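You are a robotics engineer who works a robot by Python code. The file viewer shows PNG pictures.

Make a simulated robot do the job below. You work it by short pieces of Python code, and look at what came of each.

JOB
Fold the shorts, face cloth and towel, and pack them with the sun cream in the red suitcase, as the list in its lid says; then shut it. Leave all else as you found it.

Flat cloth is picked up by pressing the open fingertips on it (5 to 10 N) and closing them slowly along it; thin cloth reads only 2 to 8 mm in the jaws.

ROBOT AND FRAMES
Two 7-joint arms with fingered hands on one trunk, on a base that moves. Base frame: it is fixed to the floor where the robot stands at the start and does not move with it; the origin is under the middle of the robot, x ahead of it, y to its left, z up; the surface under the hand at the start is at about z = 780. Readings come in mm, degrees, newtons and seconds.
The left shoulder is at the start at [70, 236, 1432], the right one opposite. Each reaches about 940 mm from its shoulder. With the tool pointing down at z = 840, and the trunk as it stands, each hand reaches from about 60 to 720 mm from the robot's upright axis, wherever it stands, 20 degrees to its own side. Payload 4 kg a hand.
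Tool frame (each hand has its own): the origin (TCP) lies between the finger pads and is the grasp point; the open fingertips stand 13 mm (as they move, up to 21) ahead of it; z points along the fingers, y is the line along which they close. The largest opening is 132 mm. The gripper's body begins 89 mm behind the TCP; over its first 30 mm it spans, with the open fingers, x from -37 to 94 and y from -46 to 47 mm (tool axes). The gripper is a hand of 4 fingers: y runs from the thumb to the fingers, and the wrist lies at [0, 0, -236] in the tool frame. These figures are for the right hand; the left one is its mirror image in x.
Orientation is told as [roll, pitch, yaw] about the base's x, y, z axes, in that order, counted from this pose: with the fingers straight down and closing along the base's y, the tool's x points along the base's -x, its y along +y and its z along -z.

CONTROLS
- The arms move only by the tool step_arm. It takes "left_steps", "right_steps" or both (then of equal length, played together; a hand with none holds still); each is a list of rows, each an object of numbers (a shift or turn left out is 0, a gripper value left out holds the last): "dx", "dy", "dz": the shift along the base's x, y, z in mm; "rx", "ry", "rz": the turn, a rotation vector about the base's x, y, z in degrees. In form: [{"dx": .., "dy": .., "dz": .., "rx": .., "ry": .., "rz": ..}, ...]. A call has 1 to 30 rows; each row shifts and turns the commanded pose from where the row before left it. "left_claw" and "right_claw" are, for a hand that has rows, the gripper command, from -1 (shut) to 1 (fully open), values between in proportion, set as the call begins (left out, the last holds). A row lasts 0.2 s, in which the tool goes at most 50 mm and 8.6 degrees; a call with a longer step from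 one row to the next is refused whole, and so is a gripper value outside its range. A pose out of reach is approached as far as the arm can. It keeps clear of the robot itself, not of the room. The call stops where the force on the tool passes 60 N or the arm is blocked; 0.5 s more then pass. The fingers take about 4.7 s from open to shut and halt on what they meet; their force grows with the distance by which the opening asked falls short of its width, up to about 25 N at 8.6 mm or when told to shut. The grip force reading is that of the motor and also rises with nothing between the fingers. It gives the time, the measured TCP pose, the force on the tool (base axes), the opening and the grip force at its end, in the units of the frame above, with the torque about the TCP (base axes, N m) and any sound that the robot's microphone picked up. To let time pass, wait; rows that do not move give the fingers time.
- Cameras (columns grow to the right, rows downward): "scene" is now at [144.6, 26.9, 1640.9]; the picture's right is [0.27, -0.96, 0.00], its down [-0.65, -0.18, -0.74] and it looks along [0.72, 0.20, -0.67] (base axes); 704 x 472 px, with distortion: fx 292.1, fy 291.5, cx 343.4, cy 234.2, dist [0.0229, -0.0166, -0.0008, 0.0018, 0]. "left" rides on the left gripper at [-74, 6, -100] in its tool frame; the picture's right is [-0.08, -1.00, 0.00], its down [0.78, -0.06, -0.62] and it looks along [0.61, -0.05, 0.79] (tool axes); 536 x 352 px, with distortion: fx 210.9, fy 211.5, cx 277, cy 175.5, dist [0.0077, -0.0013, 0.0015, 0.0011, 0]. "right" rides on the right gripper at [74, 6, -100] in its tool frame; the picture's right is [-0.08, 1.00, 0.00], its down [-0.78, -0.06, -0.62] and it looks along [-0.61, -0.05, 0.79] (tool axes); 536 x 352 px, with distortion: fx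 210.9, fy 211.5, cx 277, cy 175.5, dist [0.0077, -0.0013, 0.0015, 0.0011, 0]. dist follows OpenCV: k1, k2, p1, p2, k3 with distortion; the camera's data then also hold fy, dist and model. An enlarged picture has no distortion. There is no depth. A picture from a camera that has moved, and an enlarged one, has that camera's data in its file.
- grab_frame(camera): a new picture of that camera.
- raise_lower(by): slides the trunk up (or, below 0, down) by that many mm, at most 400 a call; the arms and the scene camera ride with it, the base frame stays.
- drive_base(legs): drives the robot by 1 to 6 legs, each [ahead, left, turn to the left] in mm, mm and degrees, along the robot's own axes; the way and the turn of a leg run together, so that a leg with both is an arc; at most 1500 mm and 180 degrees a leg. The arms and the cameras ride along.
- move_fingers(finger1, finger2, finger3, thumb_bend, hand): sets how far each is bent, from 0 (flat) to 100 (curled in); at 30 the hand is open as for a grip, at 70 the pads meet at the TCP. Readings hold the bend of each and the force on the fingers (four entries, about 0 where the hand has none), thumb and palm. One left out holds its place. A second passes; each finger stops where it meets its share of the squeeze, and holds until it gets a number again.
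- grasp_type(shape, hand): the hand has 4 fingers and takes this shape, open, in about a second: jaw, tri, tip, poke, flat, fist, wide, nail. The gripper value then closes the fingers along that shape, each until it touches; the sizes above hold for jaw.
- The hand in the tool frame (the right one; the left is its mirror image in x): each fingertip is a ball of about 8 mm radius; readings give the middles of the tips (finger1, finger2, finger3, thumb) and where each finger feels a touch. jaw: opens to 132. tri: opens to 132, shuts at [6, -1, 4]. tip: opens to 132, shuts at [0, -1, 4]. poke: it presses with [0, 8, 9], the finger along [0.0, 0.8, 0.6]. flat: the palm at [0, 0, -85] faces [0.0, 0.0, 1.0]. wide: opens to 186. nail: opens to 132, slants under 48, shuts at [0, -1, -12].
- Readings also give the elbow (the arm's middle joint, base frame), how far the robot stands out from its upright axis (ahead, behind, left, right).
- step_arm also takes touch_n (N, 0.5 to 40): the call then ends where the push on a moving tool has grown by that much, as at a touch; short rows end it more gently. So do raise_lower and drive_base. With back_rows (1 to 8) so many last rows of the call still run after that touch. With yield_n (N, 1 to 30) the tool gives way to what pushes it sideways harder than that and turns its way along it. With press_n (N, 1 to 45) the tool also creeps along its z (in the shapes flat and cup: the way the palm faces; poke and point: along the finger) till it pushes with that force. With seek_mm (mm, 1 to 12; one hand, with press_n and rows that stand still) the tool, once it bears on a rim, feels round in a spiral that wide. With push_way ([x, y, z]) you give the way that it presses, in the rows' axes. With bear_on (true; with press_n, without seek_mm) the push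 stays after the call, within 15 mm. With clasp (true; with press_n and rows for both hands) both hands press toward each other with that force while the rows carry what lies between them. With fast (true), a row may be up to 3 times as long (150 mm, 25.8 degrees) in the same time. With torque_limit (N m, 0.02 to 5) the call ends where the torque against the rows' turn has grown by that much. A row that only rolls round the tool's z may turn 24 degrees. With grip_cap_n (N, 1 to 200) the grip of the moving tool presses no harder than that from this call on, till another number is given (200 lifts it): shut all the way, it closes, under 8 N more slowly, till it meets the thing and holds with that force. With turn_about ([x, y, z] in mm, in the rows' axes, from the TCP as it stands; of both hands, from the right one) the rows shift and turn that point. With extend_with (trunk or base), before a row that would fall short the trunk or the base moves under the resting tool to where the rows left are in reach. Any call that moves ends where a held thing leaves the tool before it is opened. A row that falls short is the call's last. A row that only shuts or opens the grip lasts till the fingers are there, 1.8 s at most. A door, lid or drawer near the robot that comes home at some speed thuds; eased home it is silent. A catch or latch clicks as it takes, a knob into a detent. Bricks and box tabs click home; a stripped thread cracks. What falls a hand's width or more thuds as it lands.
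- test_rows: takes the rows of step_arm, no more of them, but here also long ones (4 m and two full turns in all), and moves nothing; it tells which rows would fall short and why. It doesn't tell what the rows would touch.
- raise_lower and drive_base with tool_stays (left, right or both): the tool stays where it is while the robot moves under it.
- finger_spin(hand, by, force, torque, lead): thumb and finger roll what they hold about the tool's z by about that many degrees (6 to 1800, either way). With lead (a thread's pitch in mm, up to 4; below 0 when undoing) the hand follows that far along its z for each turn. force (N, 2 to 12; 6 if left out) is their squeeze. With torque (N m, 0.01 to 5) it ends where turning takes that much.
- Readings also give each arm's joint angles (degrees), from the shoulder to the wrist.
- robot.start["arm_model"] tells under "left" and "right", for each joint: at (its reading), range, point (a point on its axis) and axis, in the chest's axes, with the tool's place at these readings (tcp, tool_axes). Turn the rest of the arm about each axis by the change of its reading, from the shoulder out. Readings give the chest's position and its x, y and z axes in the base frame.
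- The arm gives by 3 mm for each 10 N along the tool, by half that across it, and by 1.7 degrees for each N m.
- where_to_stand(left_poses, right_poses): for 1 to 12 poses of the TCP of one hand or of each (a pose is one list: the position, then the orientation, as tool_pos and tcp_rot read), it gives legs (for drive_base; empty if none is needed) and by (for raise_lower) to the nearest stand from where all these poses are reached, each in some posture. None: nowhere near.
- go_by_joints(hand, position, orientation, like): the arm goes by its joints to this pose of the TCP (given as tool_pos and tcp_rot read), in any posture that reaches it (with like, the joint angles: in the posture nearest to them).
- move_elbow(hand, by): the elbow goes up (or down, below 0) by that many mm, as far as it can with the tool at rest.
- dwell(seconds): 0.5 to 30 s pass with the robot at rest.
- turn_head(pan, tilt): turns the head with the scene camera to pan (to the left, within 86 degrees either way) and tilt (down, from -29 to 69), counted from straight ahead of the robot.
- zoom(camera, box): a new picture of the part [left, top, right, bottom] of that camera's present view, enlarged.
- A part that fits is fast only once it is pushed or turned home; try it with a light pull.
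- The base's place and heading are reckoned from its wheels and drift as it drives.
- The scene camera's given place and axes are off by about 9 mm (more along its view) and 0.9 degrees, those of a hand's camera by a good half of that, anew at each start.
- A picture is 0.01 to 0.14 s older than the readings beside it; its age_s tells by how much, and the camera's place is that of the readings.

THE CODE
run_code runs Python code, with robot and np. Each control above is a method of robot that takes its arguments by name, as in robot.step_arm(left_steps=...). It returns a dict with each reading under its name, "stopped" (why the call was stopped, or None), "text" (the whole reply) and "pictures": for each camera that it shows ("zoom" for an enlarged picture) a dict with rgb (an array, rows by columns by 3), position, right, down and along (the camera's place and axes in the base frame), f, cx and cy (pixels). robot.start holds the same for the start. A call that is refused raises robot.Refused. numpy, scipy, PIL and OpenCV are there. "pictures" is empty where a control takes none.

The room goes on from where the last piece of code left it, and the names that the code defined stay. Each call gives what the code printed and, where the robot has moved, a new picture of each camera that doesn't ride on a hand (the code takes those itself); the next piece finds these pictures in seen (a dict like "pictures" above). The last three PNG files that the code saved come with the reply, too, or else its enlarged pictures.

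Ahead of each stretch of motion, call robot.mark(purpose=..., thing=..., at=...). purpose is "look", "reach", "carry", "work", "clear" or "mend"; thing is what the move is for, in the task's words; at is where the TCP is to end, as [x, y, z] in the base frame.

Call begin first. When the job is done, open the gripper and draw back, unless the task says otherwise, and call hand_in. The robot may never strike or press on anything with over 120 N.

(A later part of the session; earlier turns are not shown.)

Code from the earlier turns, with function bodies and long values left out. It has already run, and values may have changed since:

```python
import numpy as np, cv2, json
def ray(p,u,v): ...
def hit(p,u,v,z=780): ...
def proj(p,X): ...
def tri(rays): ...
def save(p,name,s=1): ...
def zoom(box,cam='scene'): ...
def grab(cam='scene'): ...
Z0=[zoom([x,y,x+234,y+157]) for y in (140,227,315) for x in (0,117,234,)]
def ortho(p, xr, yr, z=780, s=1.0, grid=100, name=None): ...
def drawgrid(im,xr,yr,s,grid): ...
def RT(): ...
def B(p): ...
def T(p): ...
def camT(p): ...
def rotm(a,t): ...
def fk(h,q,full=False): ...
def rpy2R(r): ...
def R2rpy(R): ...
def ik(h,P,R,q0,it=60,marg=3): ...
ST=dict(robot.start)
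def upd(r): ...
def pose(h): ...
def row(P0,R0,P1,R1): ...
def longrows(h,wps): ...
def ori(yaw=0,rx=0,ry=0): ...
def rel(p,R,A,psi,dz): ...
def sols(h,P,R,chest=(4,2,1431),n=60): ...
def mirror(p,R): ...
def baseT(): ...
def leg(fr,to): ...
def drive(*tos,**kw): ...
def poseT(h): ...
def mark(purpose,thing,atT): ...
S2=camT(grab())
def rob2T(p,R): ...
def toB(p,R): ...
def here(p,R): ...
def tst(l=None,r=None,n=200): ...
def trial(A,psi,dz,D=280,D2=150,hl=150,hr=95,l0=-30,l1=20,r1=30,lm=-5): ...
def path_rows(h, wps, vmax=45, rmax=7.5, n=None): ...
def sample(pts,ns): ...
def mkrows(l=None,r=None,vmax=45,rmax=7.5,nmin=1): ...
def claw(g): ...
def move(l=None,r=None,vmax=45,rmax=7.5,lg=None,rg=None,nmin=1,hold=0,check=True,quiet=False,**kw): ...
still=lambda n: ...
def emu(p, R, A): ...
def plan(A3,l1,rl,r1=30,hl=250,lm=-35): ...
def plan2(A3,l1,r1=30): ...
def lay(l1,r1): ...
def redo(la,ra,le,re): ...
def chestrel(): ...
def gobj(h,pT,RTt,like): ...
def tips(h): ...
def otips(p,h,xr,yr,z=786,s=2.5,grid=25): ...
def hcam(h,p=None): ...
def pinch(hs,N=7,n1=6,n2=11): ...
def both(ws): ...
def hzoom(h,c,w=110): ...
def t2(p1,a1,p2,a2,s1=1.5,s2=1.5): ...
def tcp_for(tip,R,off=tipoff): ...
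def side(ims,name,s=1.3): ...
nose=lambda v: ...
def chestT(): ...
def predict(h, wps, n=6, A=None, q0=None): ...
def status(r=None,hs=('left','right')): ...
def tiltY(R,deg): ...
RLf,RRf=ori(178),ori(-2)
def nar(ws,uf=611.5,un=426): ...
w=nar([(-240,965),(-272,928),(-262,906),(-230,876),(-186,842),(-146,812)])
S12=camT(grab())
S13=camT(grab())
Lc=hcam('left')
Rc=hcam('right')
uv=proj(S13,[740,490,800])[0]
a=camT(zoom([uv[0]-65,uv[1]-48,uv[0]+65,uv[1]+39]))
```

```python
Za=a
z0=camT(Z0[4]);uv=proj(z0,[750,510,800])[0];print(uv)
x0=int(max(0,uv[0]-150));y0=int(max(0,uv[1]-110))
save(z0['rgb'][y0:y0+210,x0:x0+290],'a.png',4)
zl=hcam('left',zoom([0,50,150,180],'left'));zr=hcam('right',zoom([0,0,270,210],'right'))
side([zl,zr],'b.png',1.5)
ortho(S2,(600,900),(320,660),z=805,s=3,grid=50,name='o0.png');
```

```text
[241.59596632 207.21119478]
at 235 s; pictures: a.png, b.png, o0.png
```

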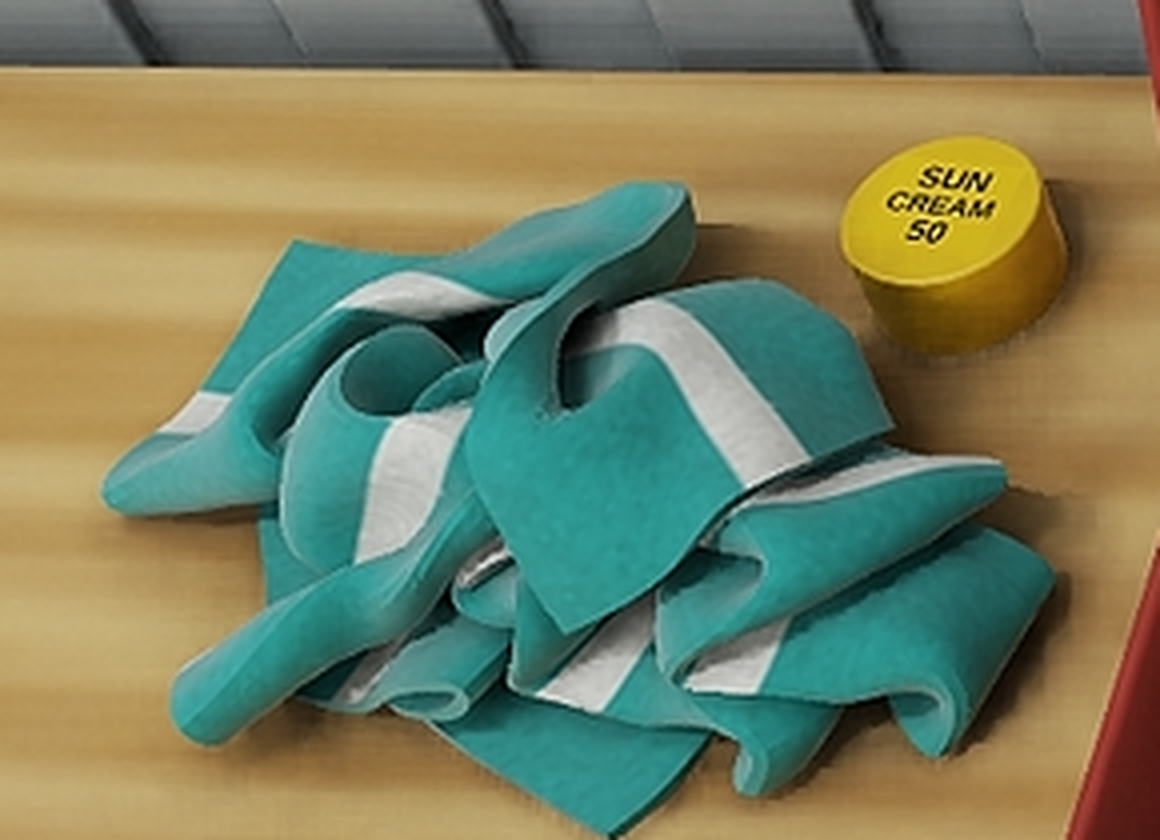

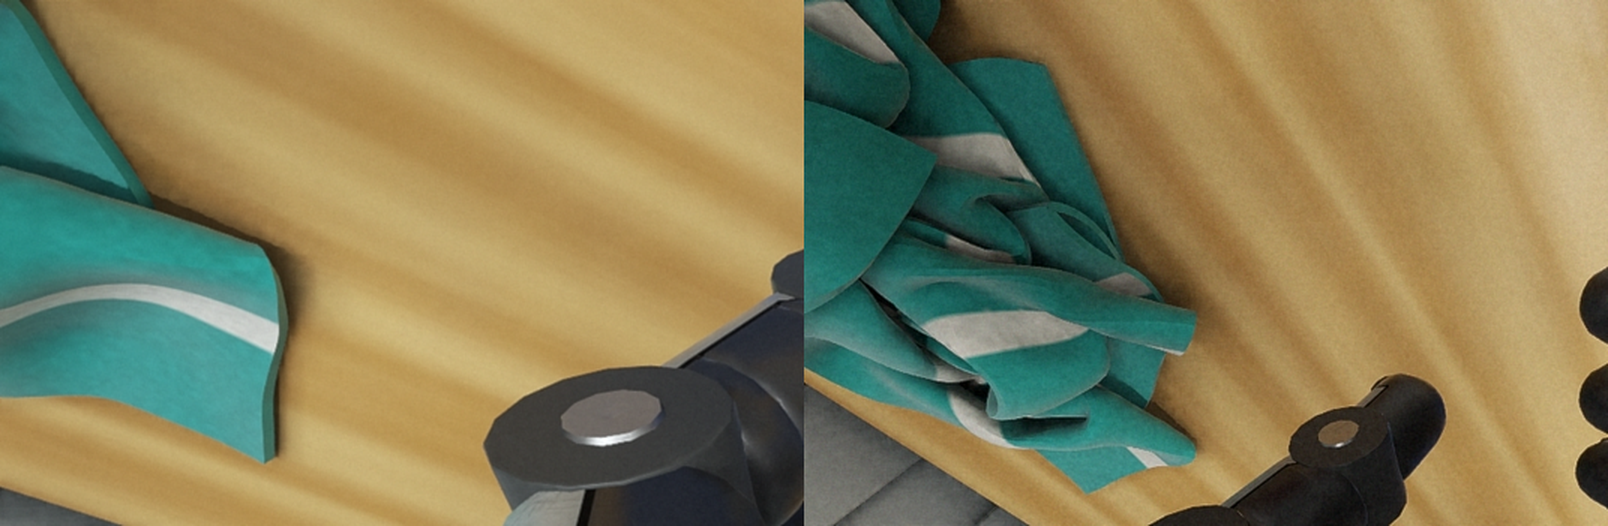

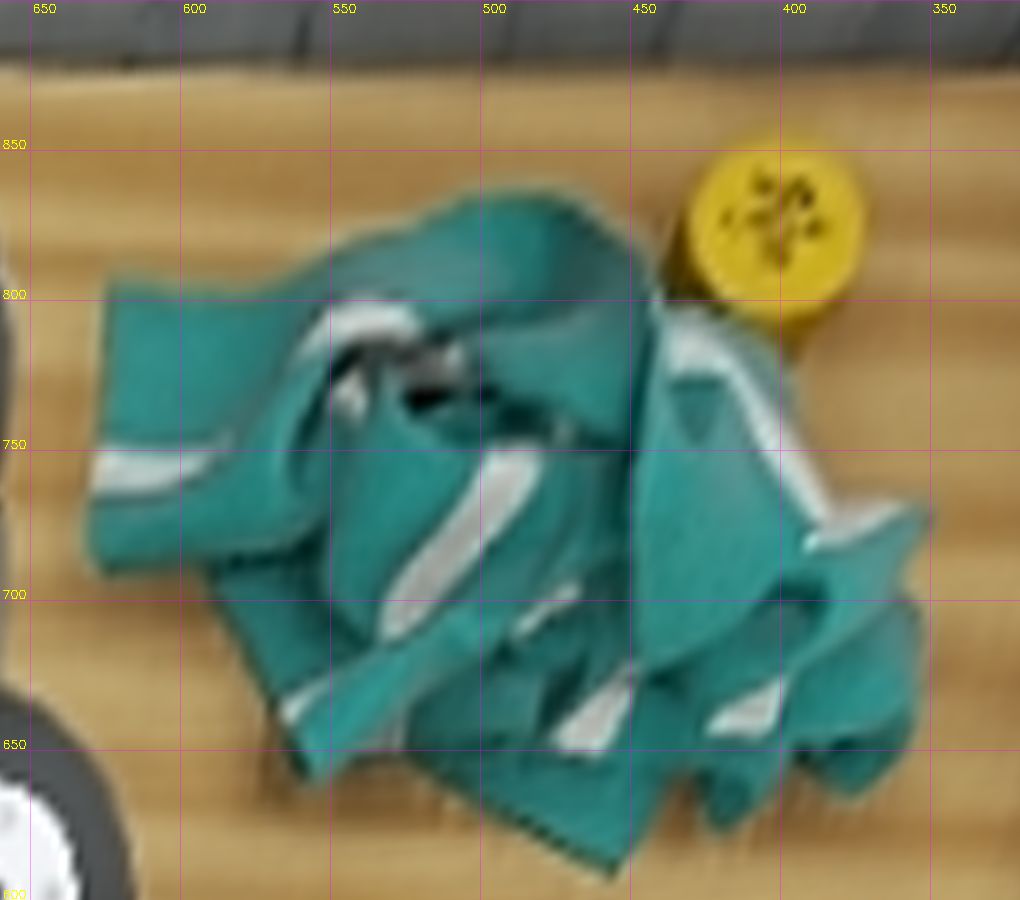

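```python
print('A',t2(Za,(955,735),zr,(133,153),2,1.5), t2(Za,(955,735),z0,(x0+565/4,y0+634/4),2,1))
print('B',t2(zl,(268,461),zr,(284,492)),hit(zl,268/1.5,461/1.5,782).round(),hit(zr,284/1.5,492/1.5,786).round())
print('B stripe',hit(zl,278/1.5,340/1.5,790).round(),'B far edge',hit(zl,105/1.5,397/1.5,784).round())
for z in (810,820,830,840):
    print(z,'A',hit(Za,955/2,735/2,z).round(),'left edge',hit(Za,900/2,590/2,z).round(),'right edge',hit(Za,1140/2,605/2,z).round(), 'zr A',hit(zr,133/1.5,153/1.5,z).round(),'cream',hit(Za,1088/2,320/2,z).round())
print('C',hit(Za,985/2,932/2,783).round(),hit(zr,(1045-804)/1.5,63/1.5,786).round())
```

```text
A (array([625.4, 441.8, 874.9]), array([1.2, 1.2])) (array([624.6, 442.3, 886. ]), array([5.2, 5.2]))
B (array([841.8, 586.5, 781.7]), array([3.1, 3.1])) [837. 589. 782.] [841. 586. 786.]
B stripe [766. 600. 790.] B far edge [830. 539. 784.]
810 A [664. 426. 810.] left edge [711. 437. 810.] right edge [707. 369. 810.] zr A [684. 422. 810.] cream [810. 371. 810.]
820 A [658. 429. 820.] left edge [704. 439. 820.] right edge [701. 372. 820.] zr A [675. 426. 820.] cream [802. 374. 820.]
830 A [652. 431. 830.] left edge [698. 441. 830.] right edge [694. 375. 830.] zr A [666. 429. 830.] cream [794. 377. 830.]
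840 A [646. 433. 840.] left edge [691. 443. 840.] right edge [688. 378. 840.] zr A [657. 432. 840.] cream [786. 380. 840.]
C [617. 419. 783.] [631. 419. 786.]
at 235 s; pictures: none, as the robot has not moved
```

```python
RA=rotm([0,0,1],np.radians(-15))@ori(90,0,-35)
RB=tiltY(ori(90),4)
for A in [(160,500,0),(170,470,0),(180,480,0),(150,480,-10)]:
  for dzz in (0,60):
    L=[([800,575,880+dzz],RB),([815,572,792+dzz],RB)];Rr=[([590,450,950+dzz],RA),([648,434,873+dzz],RA)]
    print(A,dzz,tst([emu(*x,A) for x in L],[emu(*x,A) for x in Rr],130))
```

```text
(160, 500, 0) 0 ['left hand would fall short: row 2 (row 2: joint 3 at its end (1 is at the shoulder); short by 55.0 mm and 0.0 degrees; the last po']
(160, 500, 0) 60 ['left hand would fall short: row 2 (row 2: joint 3 at its end (1 is at the shoulder); short by 12.0 mm and 0.0 degrees; another pos']
(170, 470, 0) 0 ['left hand would fall short: row 2 (row 2: joint 3 at its end (1 is at the shoulder); short by 24.0 mm and 0.0 degrees; another pos']
(170, 470, 0) 60 ['every row is in reach']
(180, 480, 0) 0 ['left hand would fall short: row 2 (row 2: joint 3 at its end (1 is at the shoulder); short by 12.0 mm and 0.0 degrees; another pos']
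(180, 480, 0) 60 ['every row is in reach']
(150, 480, -10) 0 ['every row is in reach']
(150, 480, -10) 60 ['every row is in reach']
at 235 s; pictures: scene
```

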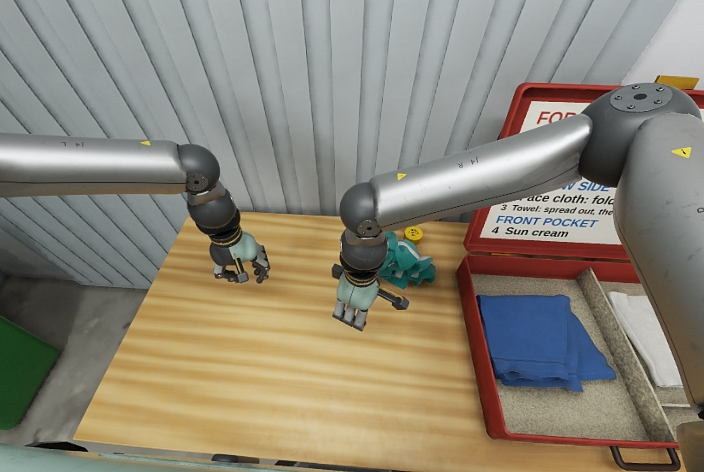

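```python
drive((165,478,-12))
move(l=[([803,578,865],RB)],r=[([592,449,955],RA)],vmax=30,rmax=8.3,lg=40,rg=52)
S13=camT(grab());Lc=hcam('left');Rc=hcam('right');side([Lc,Rc],'a.png',1.5)
uv=proj(S13,[700,470,840])[0]
Za=camT(zoom([uv[0]-75,uv[1]-50,uv[0]+75,uv[1]+50]));save(Za,'b.png',1.5)
side([otips(Lc,'left',(730,890),(500,660),z=781,s=4)],'c.png',1)
```

```text
drive [[104.0, -103.9, -9.9]] -> [161.  480.4 -12.1] None
left [803.1 579.  865.1] [ 4.  -0.1 89.9] gap 39.0 gf 0.0 F [0.1 0.1 0.2] q [85, 21, -124, 61, -57, 15, -33]
right [593.5 449.  954.6] [-34.8  -0.2  74.8] gap 51.9 gf 0.0 F [ 0.2  0.4 -0.6] q [95, -19, -125, 108, -77, -33, 45]
  elbows [ 624.  724. 1331.] [ 523.  301. 1391.]
at 240 s; pictures: scene, a.png, b.png, c.png
```

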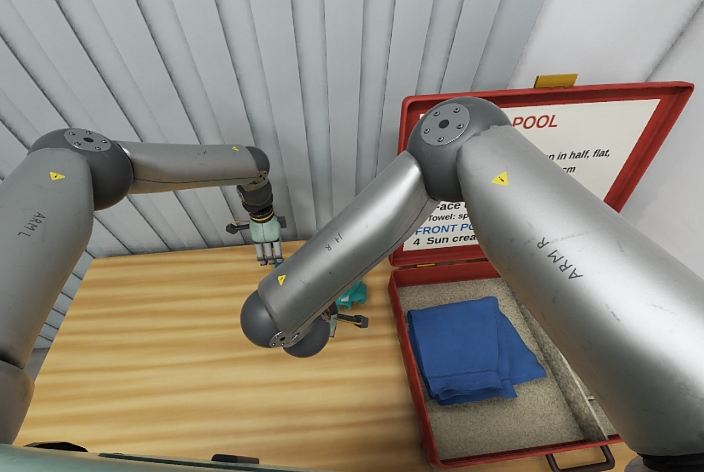

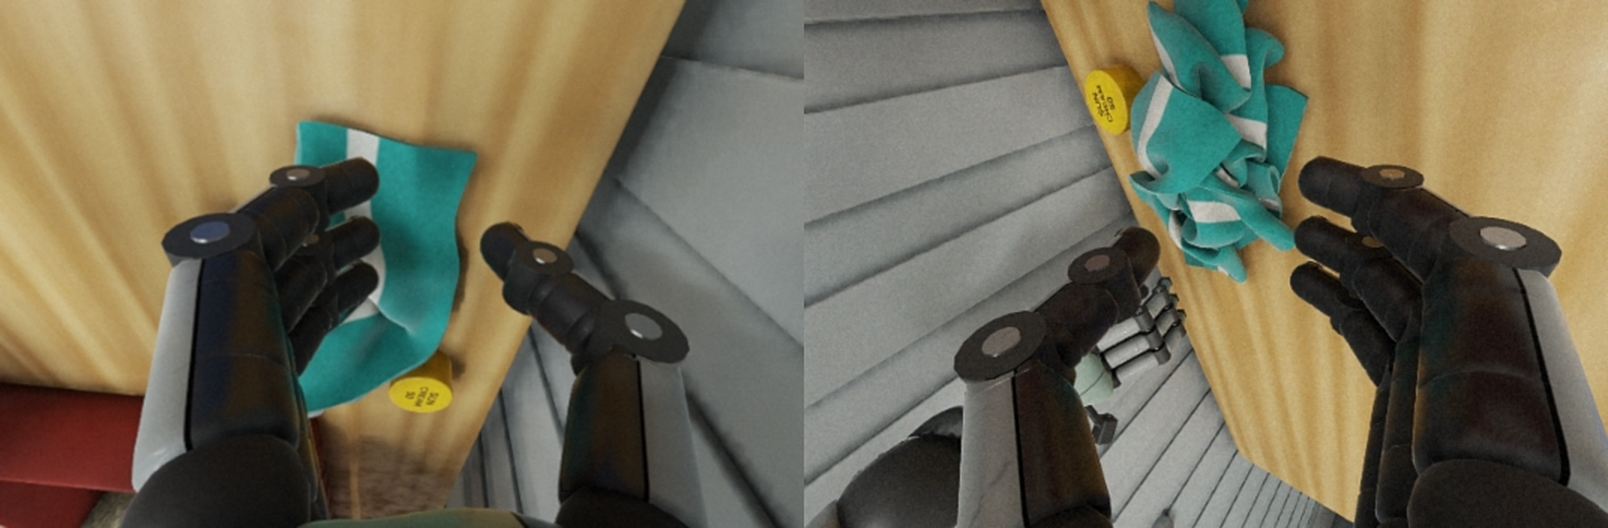

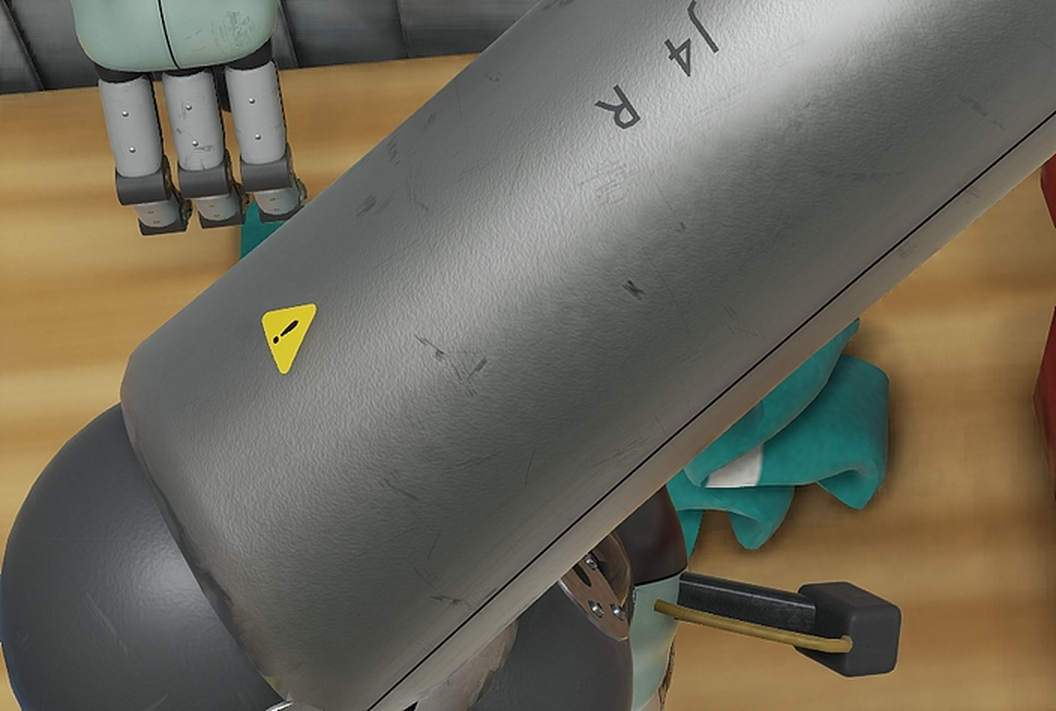

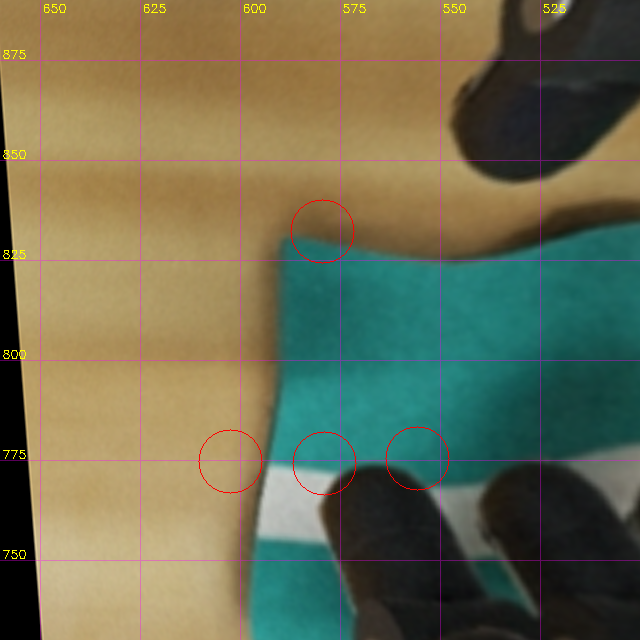

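```python
zr2=hzoom('right',(285,90),110);save(zr2,'a.png',2)
print(t2(zr,(133,153),Rc,(438,135)))
```

```text
(array([660.5, 430.8, 836.4]), array([0.1, 0.1]))
at 240 s; pictures: a.png
```

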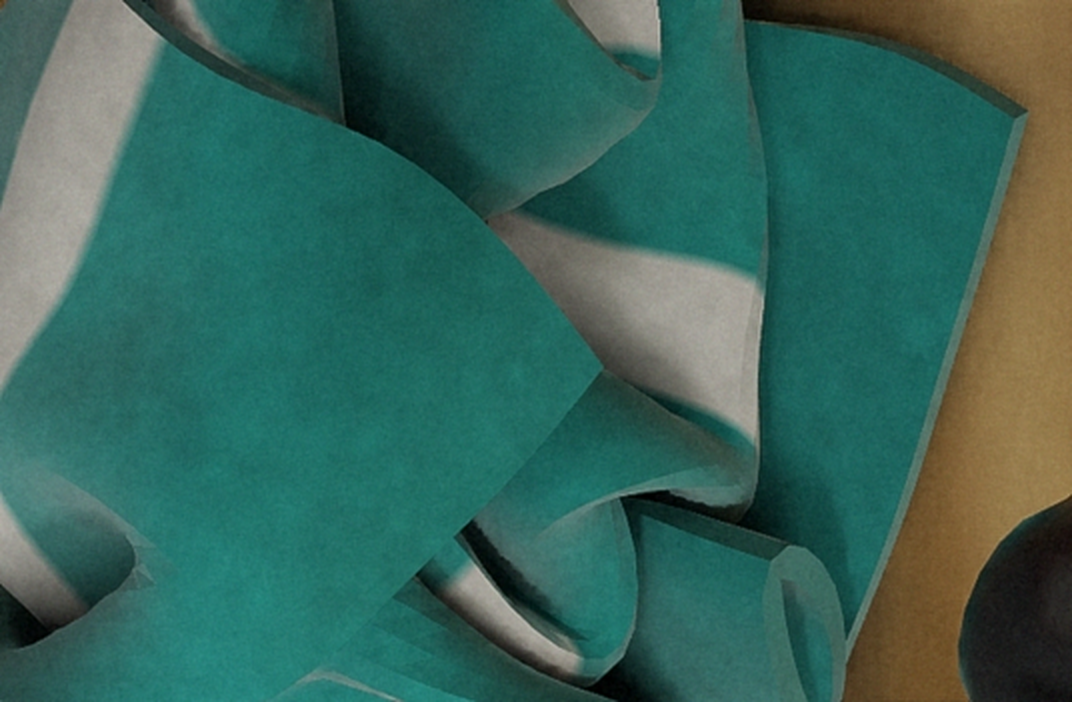

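```python
print('C',t2(zr,(241,63),zr2,(1020,115),1.5,2),'A',t2(zr,(133,153),zr2,(603,370),1.5,2))
RA=rotm([0,0,1],np.radians(-15))@ori(90,0,-25)
move(l=[([811,573,812],RB)],r=[([655,434,892],RA)],vmax=20,lg=34,rg=46)
Rc=hcam('right');Lc=hcam('left');side([Lc,Rc],'a.png',1.5)
zr3=hzoom('right',proj(Rc,[670,428,838])[0],170);save(zr3,'b.png',2)
```

```text
C (array([625.4, 421.8, 795.8]), array([0.7, 0.7])) A (array([658.1, 431.9, 839.8]), array([0.5, 0.5]))
left [810.9 572.1 811.8] [ 3.9  0.4 90.1] gap 34.3 gf 0.1 F [-0.1  0.5 -0.2] q [77, 16, -123, 47, -55, 17, -39]
right [654.9 433.9 891.9] [-25.2   0.3  75. ] gap 47.2 gf 0.1 F [-0.3 -0.7 -0.1] q [86, -8, -123, 91, -63, -29, 14]
  elbows [ 615.  693. 1283.] [ 528.  234. 1339.]
at 242 s; pictures: scene, a.png, b.png
```

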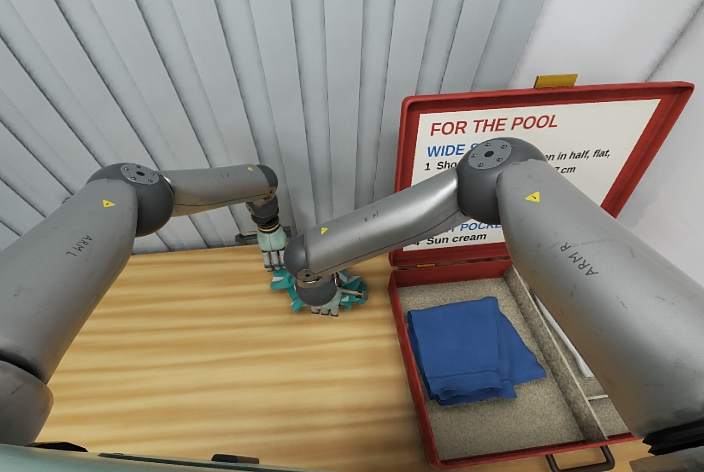

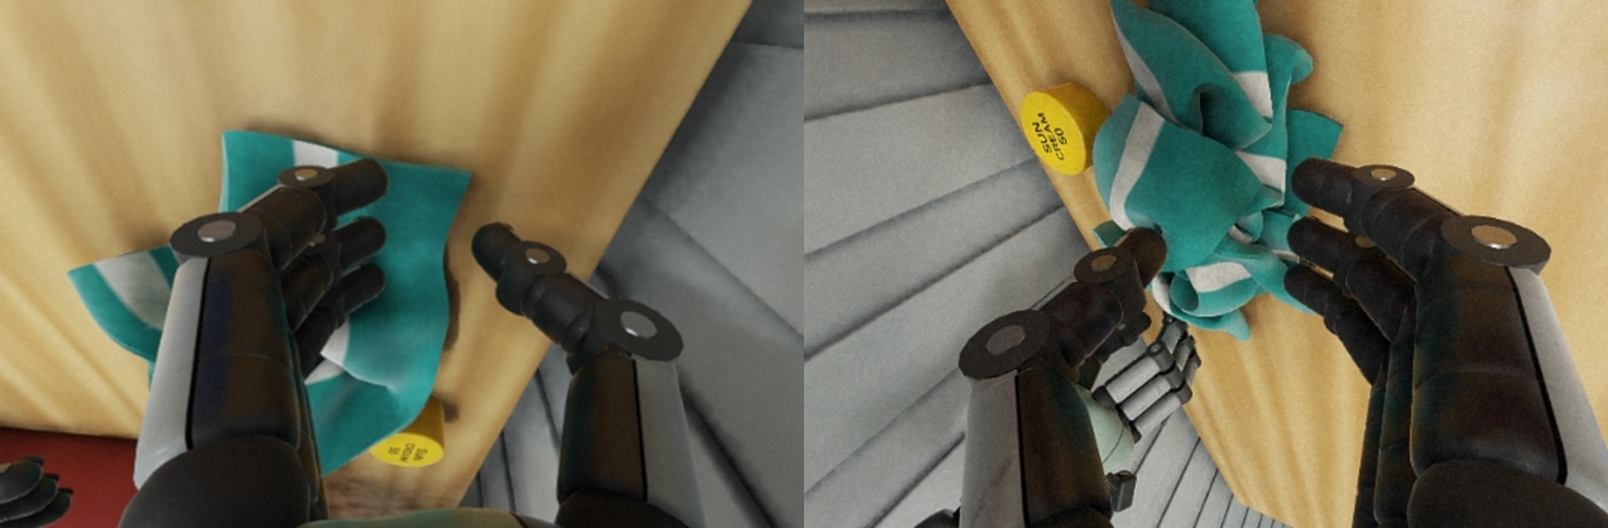

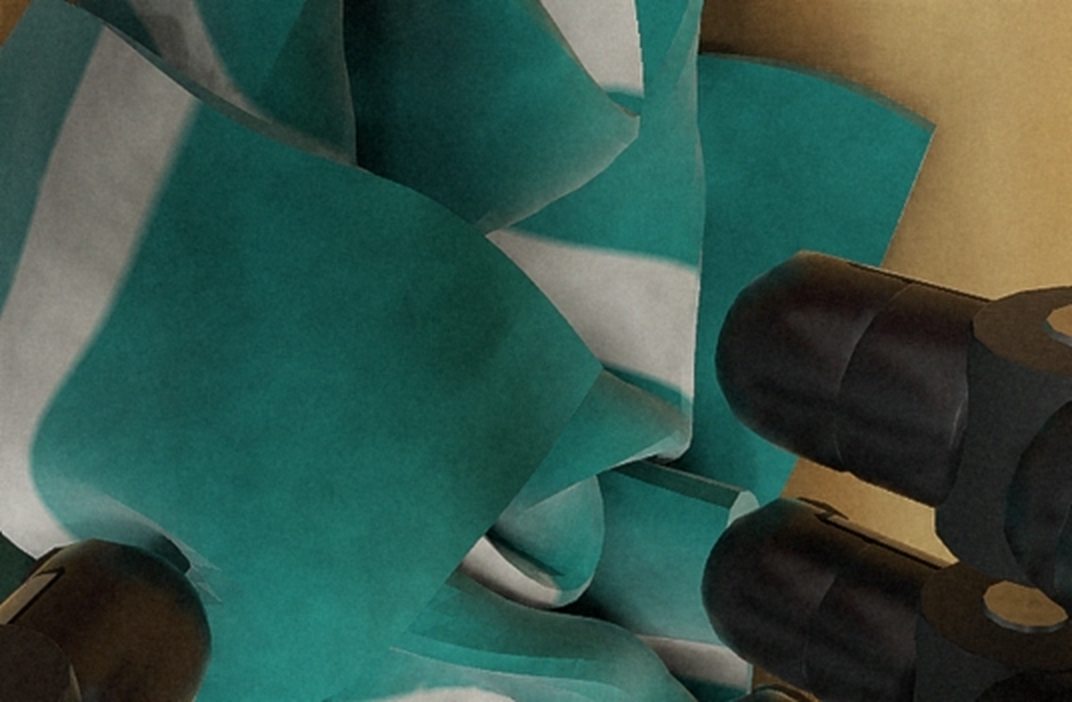

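```python
for nm,p2,p3 in [('A',(603,370),(602,368)),('C',(1020,115),(934,125)),('stripe end',(162,42),(197,98)),('under tip',(757,447),(690,440)),('pit',(135,565),(200,575)),('under right',(652,80),(637,120))]:
    print(nm,t2(zr2,p2,zr3,p3,2,2))
print(tri([ray(zr,133/1.5,153/1.5),ray(zr2,603/2,370/2),ray(zr3,602/2,368/2)]))
print(tips('right').round())
```

```text
A (array([665.1, 433.9, 830.8]), array([0.2, 0.2]))
C (array([629.6, 423.1, 787.9]), array([0.1, 0.1]))
stripe end (array([692.4, 387.7, 855.6]), array([0.1, 0.1]))
under tip (array([661.3, 451.8, 811.4]), array([2.6, 2.6]))
pit (array([703.1, 436.4, 875.5]), array([0.3, 0.3]))
under right (array([657.7, 407.2, 818.9]), array([0.6, 0.6]))
(array([661.15201551, 431.71653488, 836.92488284]), [1.1972852584090634, 1.0409008597888978, 1.2334387870250787])
[[625. 418. 875.]
 [630. 441. 874.]
 [636. 463. 873.]
 [685. 426. 902.]]
at 242 s; pictures: none, as the robot has not moved
```

```python
RA=ori(-3,8,-35);print(RA.round(2))
zt=RA[:,2];Pg=np.array([696,431,849.])-5*zt
mark('reach','towel',Pg)
move(l=[([811,573,803],RB),([811,573,797],RB)],r=[(Pg-45*zt,RA),(Pg-20*zt,RA)],vmax=20,rmax=8,rg=34)
Rc=hcam('right');Lc=hcam('left');side([Lc,Rc],'a.png',1.5)
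```

```text
[[-0.82  0.    0.57]
 [ 0.09  0.99  0.13]
 [-0.56  0.16 -0.81]]
left [811.6 573.4 797.3] [ 3.9 -0.1 90.1] gap 34.3 gf 0.0 F [ 0.3  0.2 -0.1] q [74, 14, -125, 42, -54, 18, -40]
right [681.5 427.5 869.2] [ 11.  -34.7  -6.4] gap 34.3 gf 0.0 F [-0.   0.2 -0.5] q [70, 14, -113, 97, -34, -50, 54]
  elbows [ 611.  680. 1270.] [ 481.  109. 1249.]
at 245 s; pictures: scene, a.png
```

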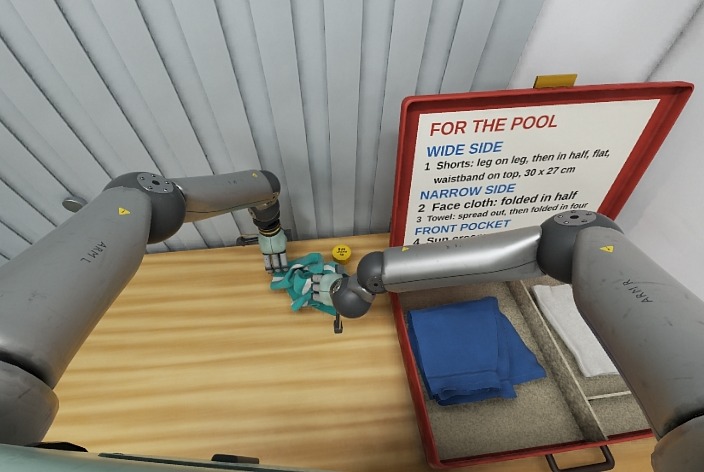

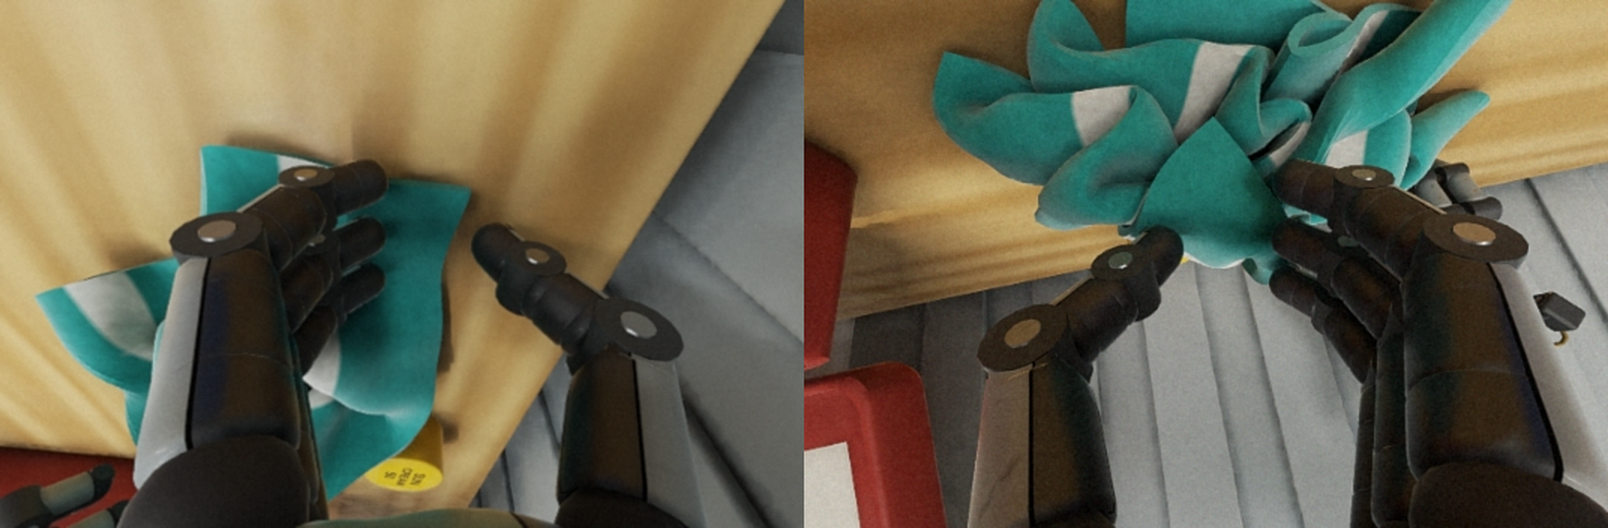

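```python
move(r=[(Pg+[0,-2,0]+2*zt,RA)],vmax=10,quiet=True)
Rc0_=hcam('right')
r=upd(robot.step_arm(right_steps=still(7),right_claw=-1));status(r,['right']);print(ST['right_fingertips'])
pinch(('left',),N=7,n1=4,n2=8)
Rc=hcam('right');Lc=hcam('left');side([Lc,Rc,Rc0_],'a.png',1.2)
```

```text
right [694.2 429.  851.9] [ 11.7 -34.2  -6.8] gap 0.0 gf 25.0 F [ 0.  -0.3  0.3] q [69, 13, -114, 93, -30, -47, 51]
  elbows [ 611.  680. 1270.] [ 480.  116. 1243.]
stopped: None {'left_mean force': [0.14, 0.34, -0.16], 'right_mean force': [0.01, -0.24, 0.26]}
[[24.1, -0.5, 3.2], [-0.7, 11.3, 6.3], [-22.8, -12.6, -1.9], [0.7, -9.4, 2.3]]
left [811.8 572.8 789.5] [ 3.9 -0.1 90.1] gap 35.1 gf 0.0 F [-1.2  1.3  7.6] q [73, 12, -126, 39, -54, 20, -40]
  elbows [ 608.  672. 1262.] [ 480.  116. 1243.]
stopped: None {'left_mean force': [-0.39, 0.44, 2.62], 'left_touch': [None, None, None, [3.1, -29.0, 13.9]], 'right_mean force': [0.07, -0.24, 0.25]}
left [812.2 571.8 789.1] [ 4.2  0.1 90.1] gap 0.0 gf 25.4 F [-0.3 -0.8  6.6] q [73, 12, -126, 38, -54, 20, -40]
  elbows [ 607.  670. 1261.] [ 480.  116. 1243.]
stopped: None {'left_mean force': [-0.22, -0.63, 5.94], 'right_mean force': [0.05, -0.2, 0.24]}
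left [[-22.8, -11.2, 0.0], [-0.1, 13.2, 5.5], [22.8, -0.7, 2.3], [0.2, -5.7, 2.6]]
at 255 s; pictures: scene, a.png
```

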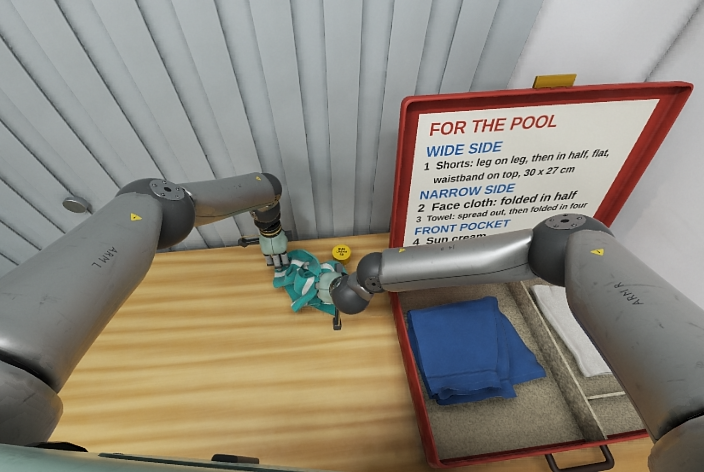

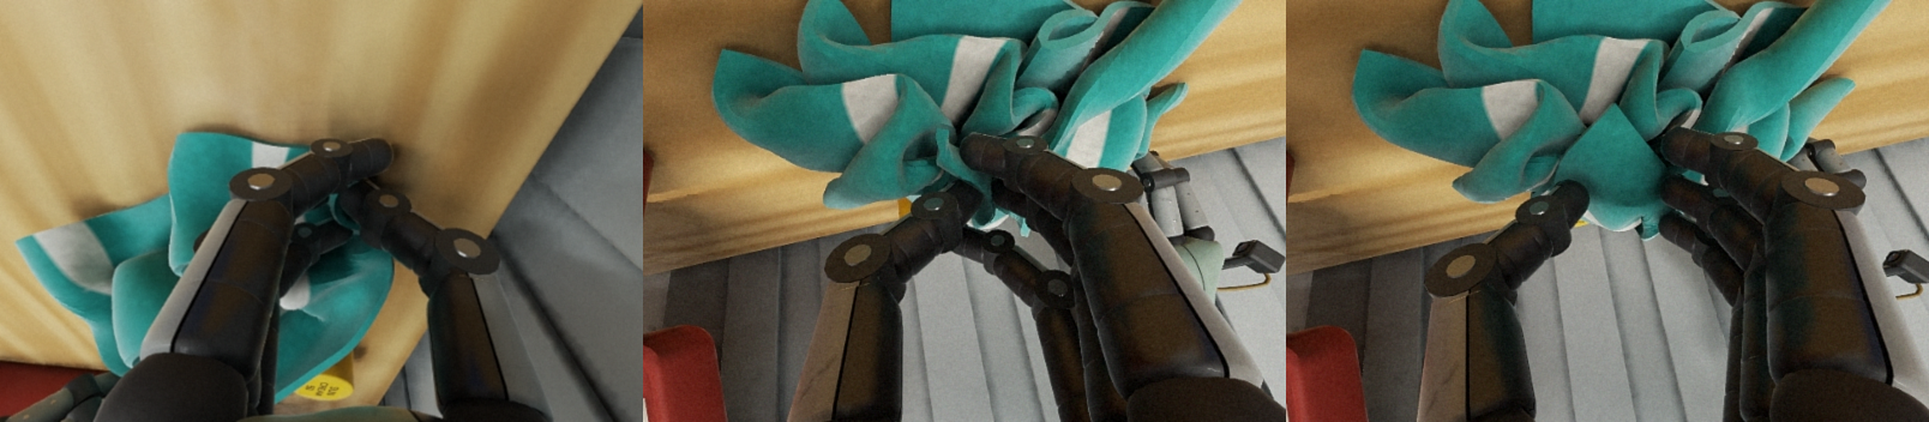

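```python
mark('work','towel',[640,480,1080])
move(l=[([800,585,850],ori(90)),([665,735,1060],ori(90))],r=[([680,435,900],ori(5,5,-25)),([655,480,1060],ori(50))],vmax=30,rmax=7)
S13=camT(grab());Lc=hcam('left');Rc=hcam('right');side([Lc,Rc],'a.png',1.5)
uv=proj(S13,[670,600,940])[0]
Za=camT(zoom([uv[0]-120,uv[1]-80,uv[0]+120,uv[1]+80]));save(Za,'b.png',1.5)
```

```text
left [ 663.9  737.3 1056.7] [ 0.1 -0.5 90.1] gap 0.0 gf 25.6 F [ 0.3 -0.6 -0.4] q [112, 66, -119, 119, -79, 3, -27]
right [ 655.2  481.  1059.8] [-0.3  0.3 50.1] gap 0.0 gf 25.1 F [ 0.   0.5 -0.3] q [105, -8, -110, 83, -70, 17, 29]
  elbows [ 500.  960. 1427.] [ 522.  237. 1456.]
at 259 s; pictures: scene, a.png, b.png
```

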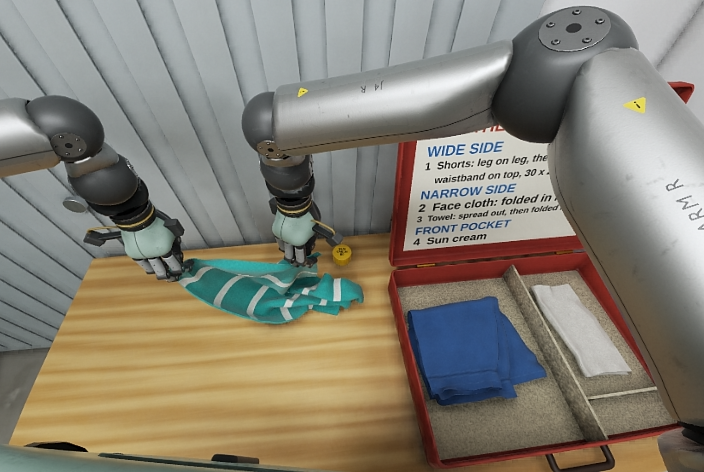

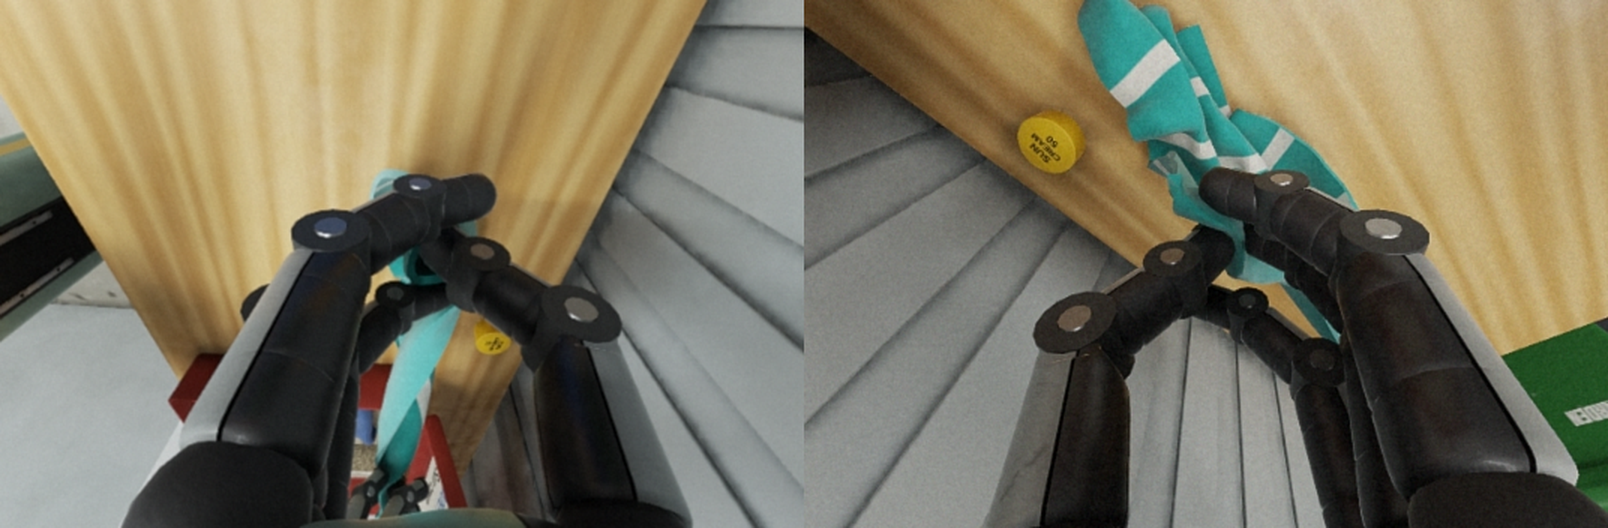

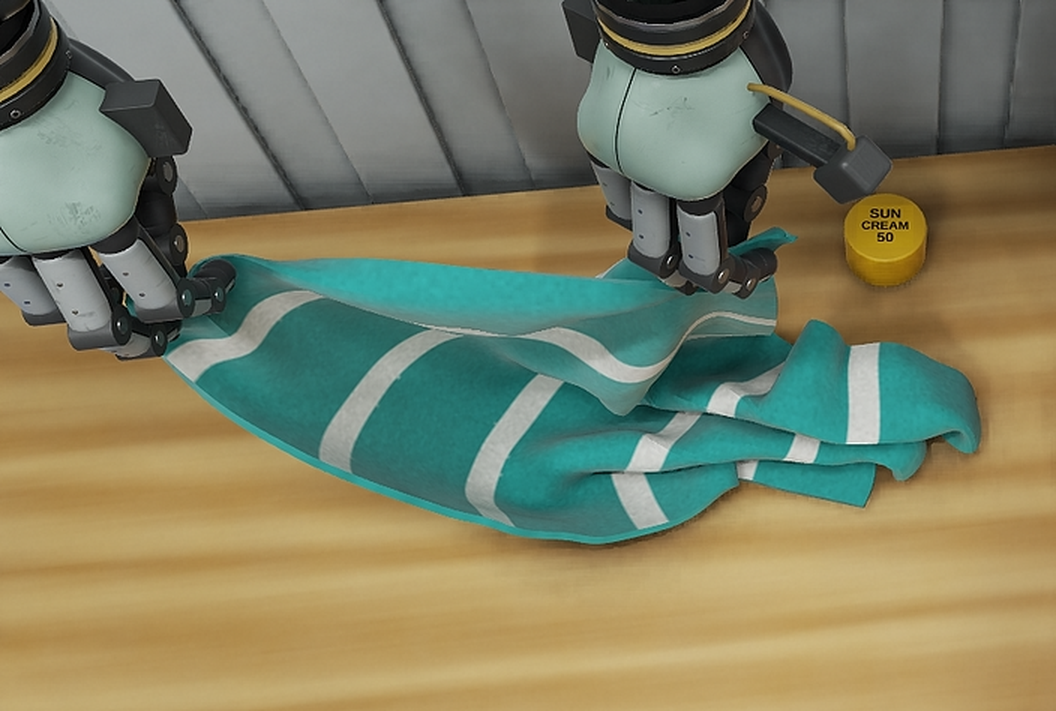

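```python
status()
S=grab('scene'); save(S,'s.png',2)
import inspect
L=hcam('left'); Rr=hcam('right'); side([L['rgb'],Rr['rgb']],'h.png',1.5)
```

```text
left [ 663.9  737.3 1056.7] [ 0.1 -0.5 90.1] gap 0.0 gf 25.6 F [ 0.3 -0.6 -0.4] q [112, 66, -119, 119, -79, 3, -27]
right [ 655.2  481.  1059.8] [-0.3  0.3 50.1] gap 0.0 gf 25.1 F [ 0.   0.5 -0.3] q [105, -8, -110, 83, -70, 17, 29]
  elbows [ 500.  960. 1427.] [ 522.  237. 1456.]
at 259 s; pictures: s.png, h.png
```

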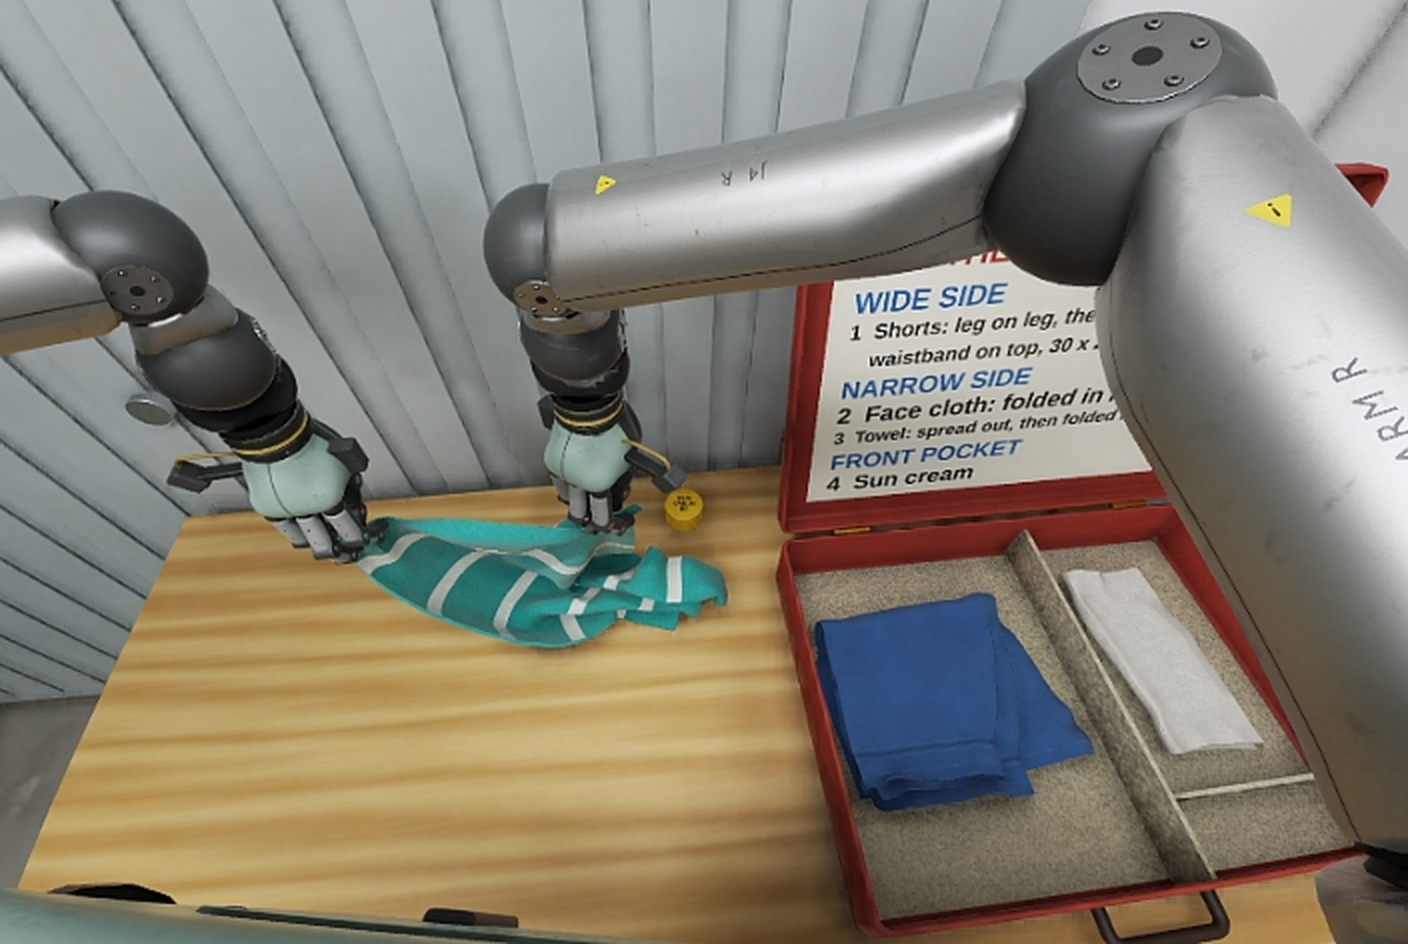

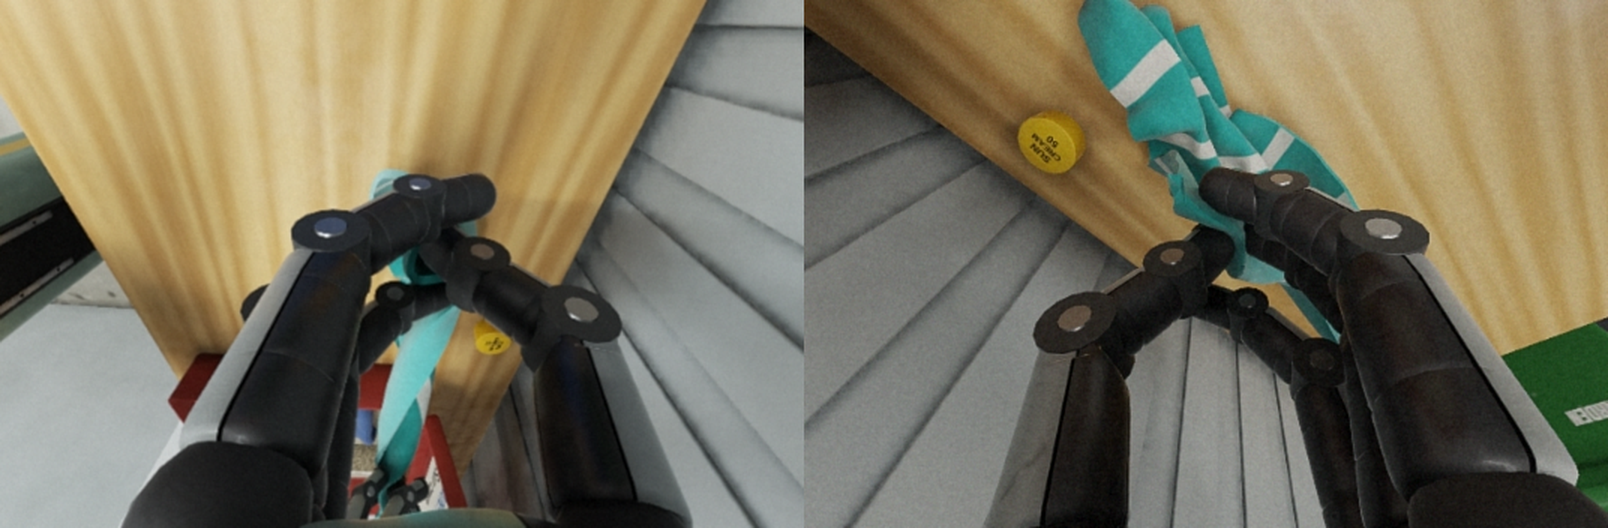

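```python
Z=zoom([160,220,380,350]); save(Z,'z.png',1)
print(baseT(), chestT()[0])
print(robot.start['arm_model']['left'])
```

```text
(np.float64(160.9053861396821), np.float64(480.6490889528865), np.float64(-12.100000000000001)) [ 167.49659115  479.38180186 1378.6       ]
{'at': [-29.4, 137.65, 41.08, 112.99, -73.03, 36.71, -123.15], 'range': [[-66.0, 170.0], [-23.0, 147.0], [-147.0, 147.0], [2.0, 144.0], [-84.0, 84.0], [-115.0, 115.0], [-172.0, 172.0]], 'point': [[65.9, 160.5, 0.7], [65.9, 233.7, 0.8], [103.5, 303.8, 68.1], [218.7, 452.2, 225.6], [425.7, 266.8, 178.4], [465.4, 292.4, 115.7], [465.5, 292.7, 60.7]], 'axis': [[0.0, -1.0, -0.0013], [0.8726, 0.0006, -0.4884], [-0.3609, -0.6729, -0.6457], [0.3255, 0.558, -0.7634], [-0.6736, -0.4297, -0.6013], [-0.5397, 0.8419, 0.0029], [-0.0022, -0.0049, 1.0]], 'slides': [False, False, False, False, False, False, False], 'tcp': [465.9, 293.6, -120.7], 'tool_axes': [[-1.0, 0.0086, -0.0022], [0.0086, 1.0, 0.0049], [0.0022, 0.0049, -1.0]]}
at 259 s; pictures: z.png
```

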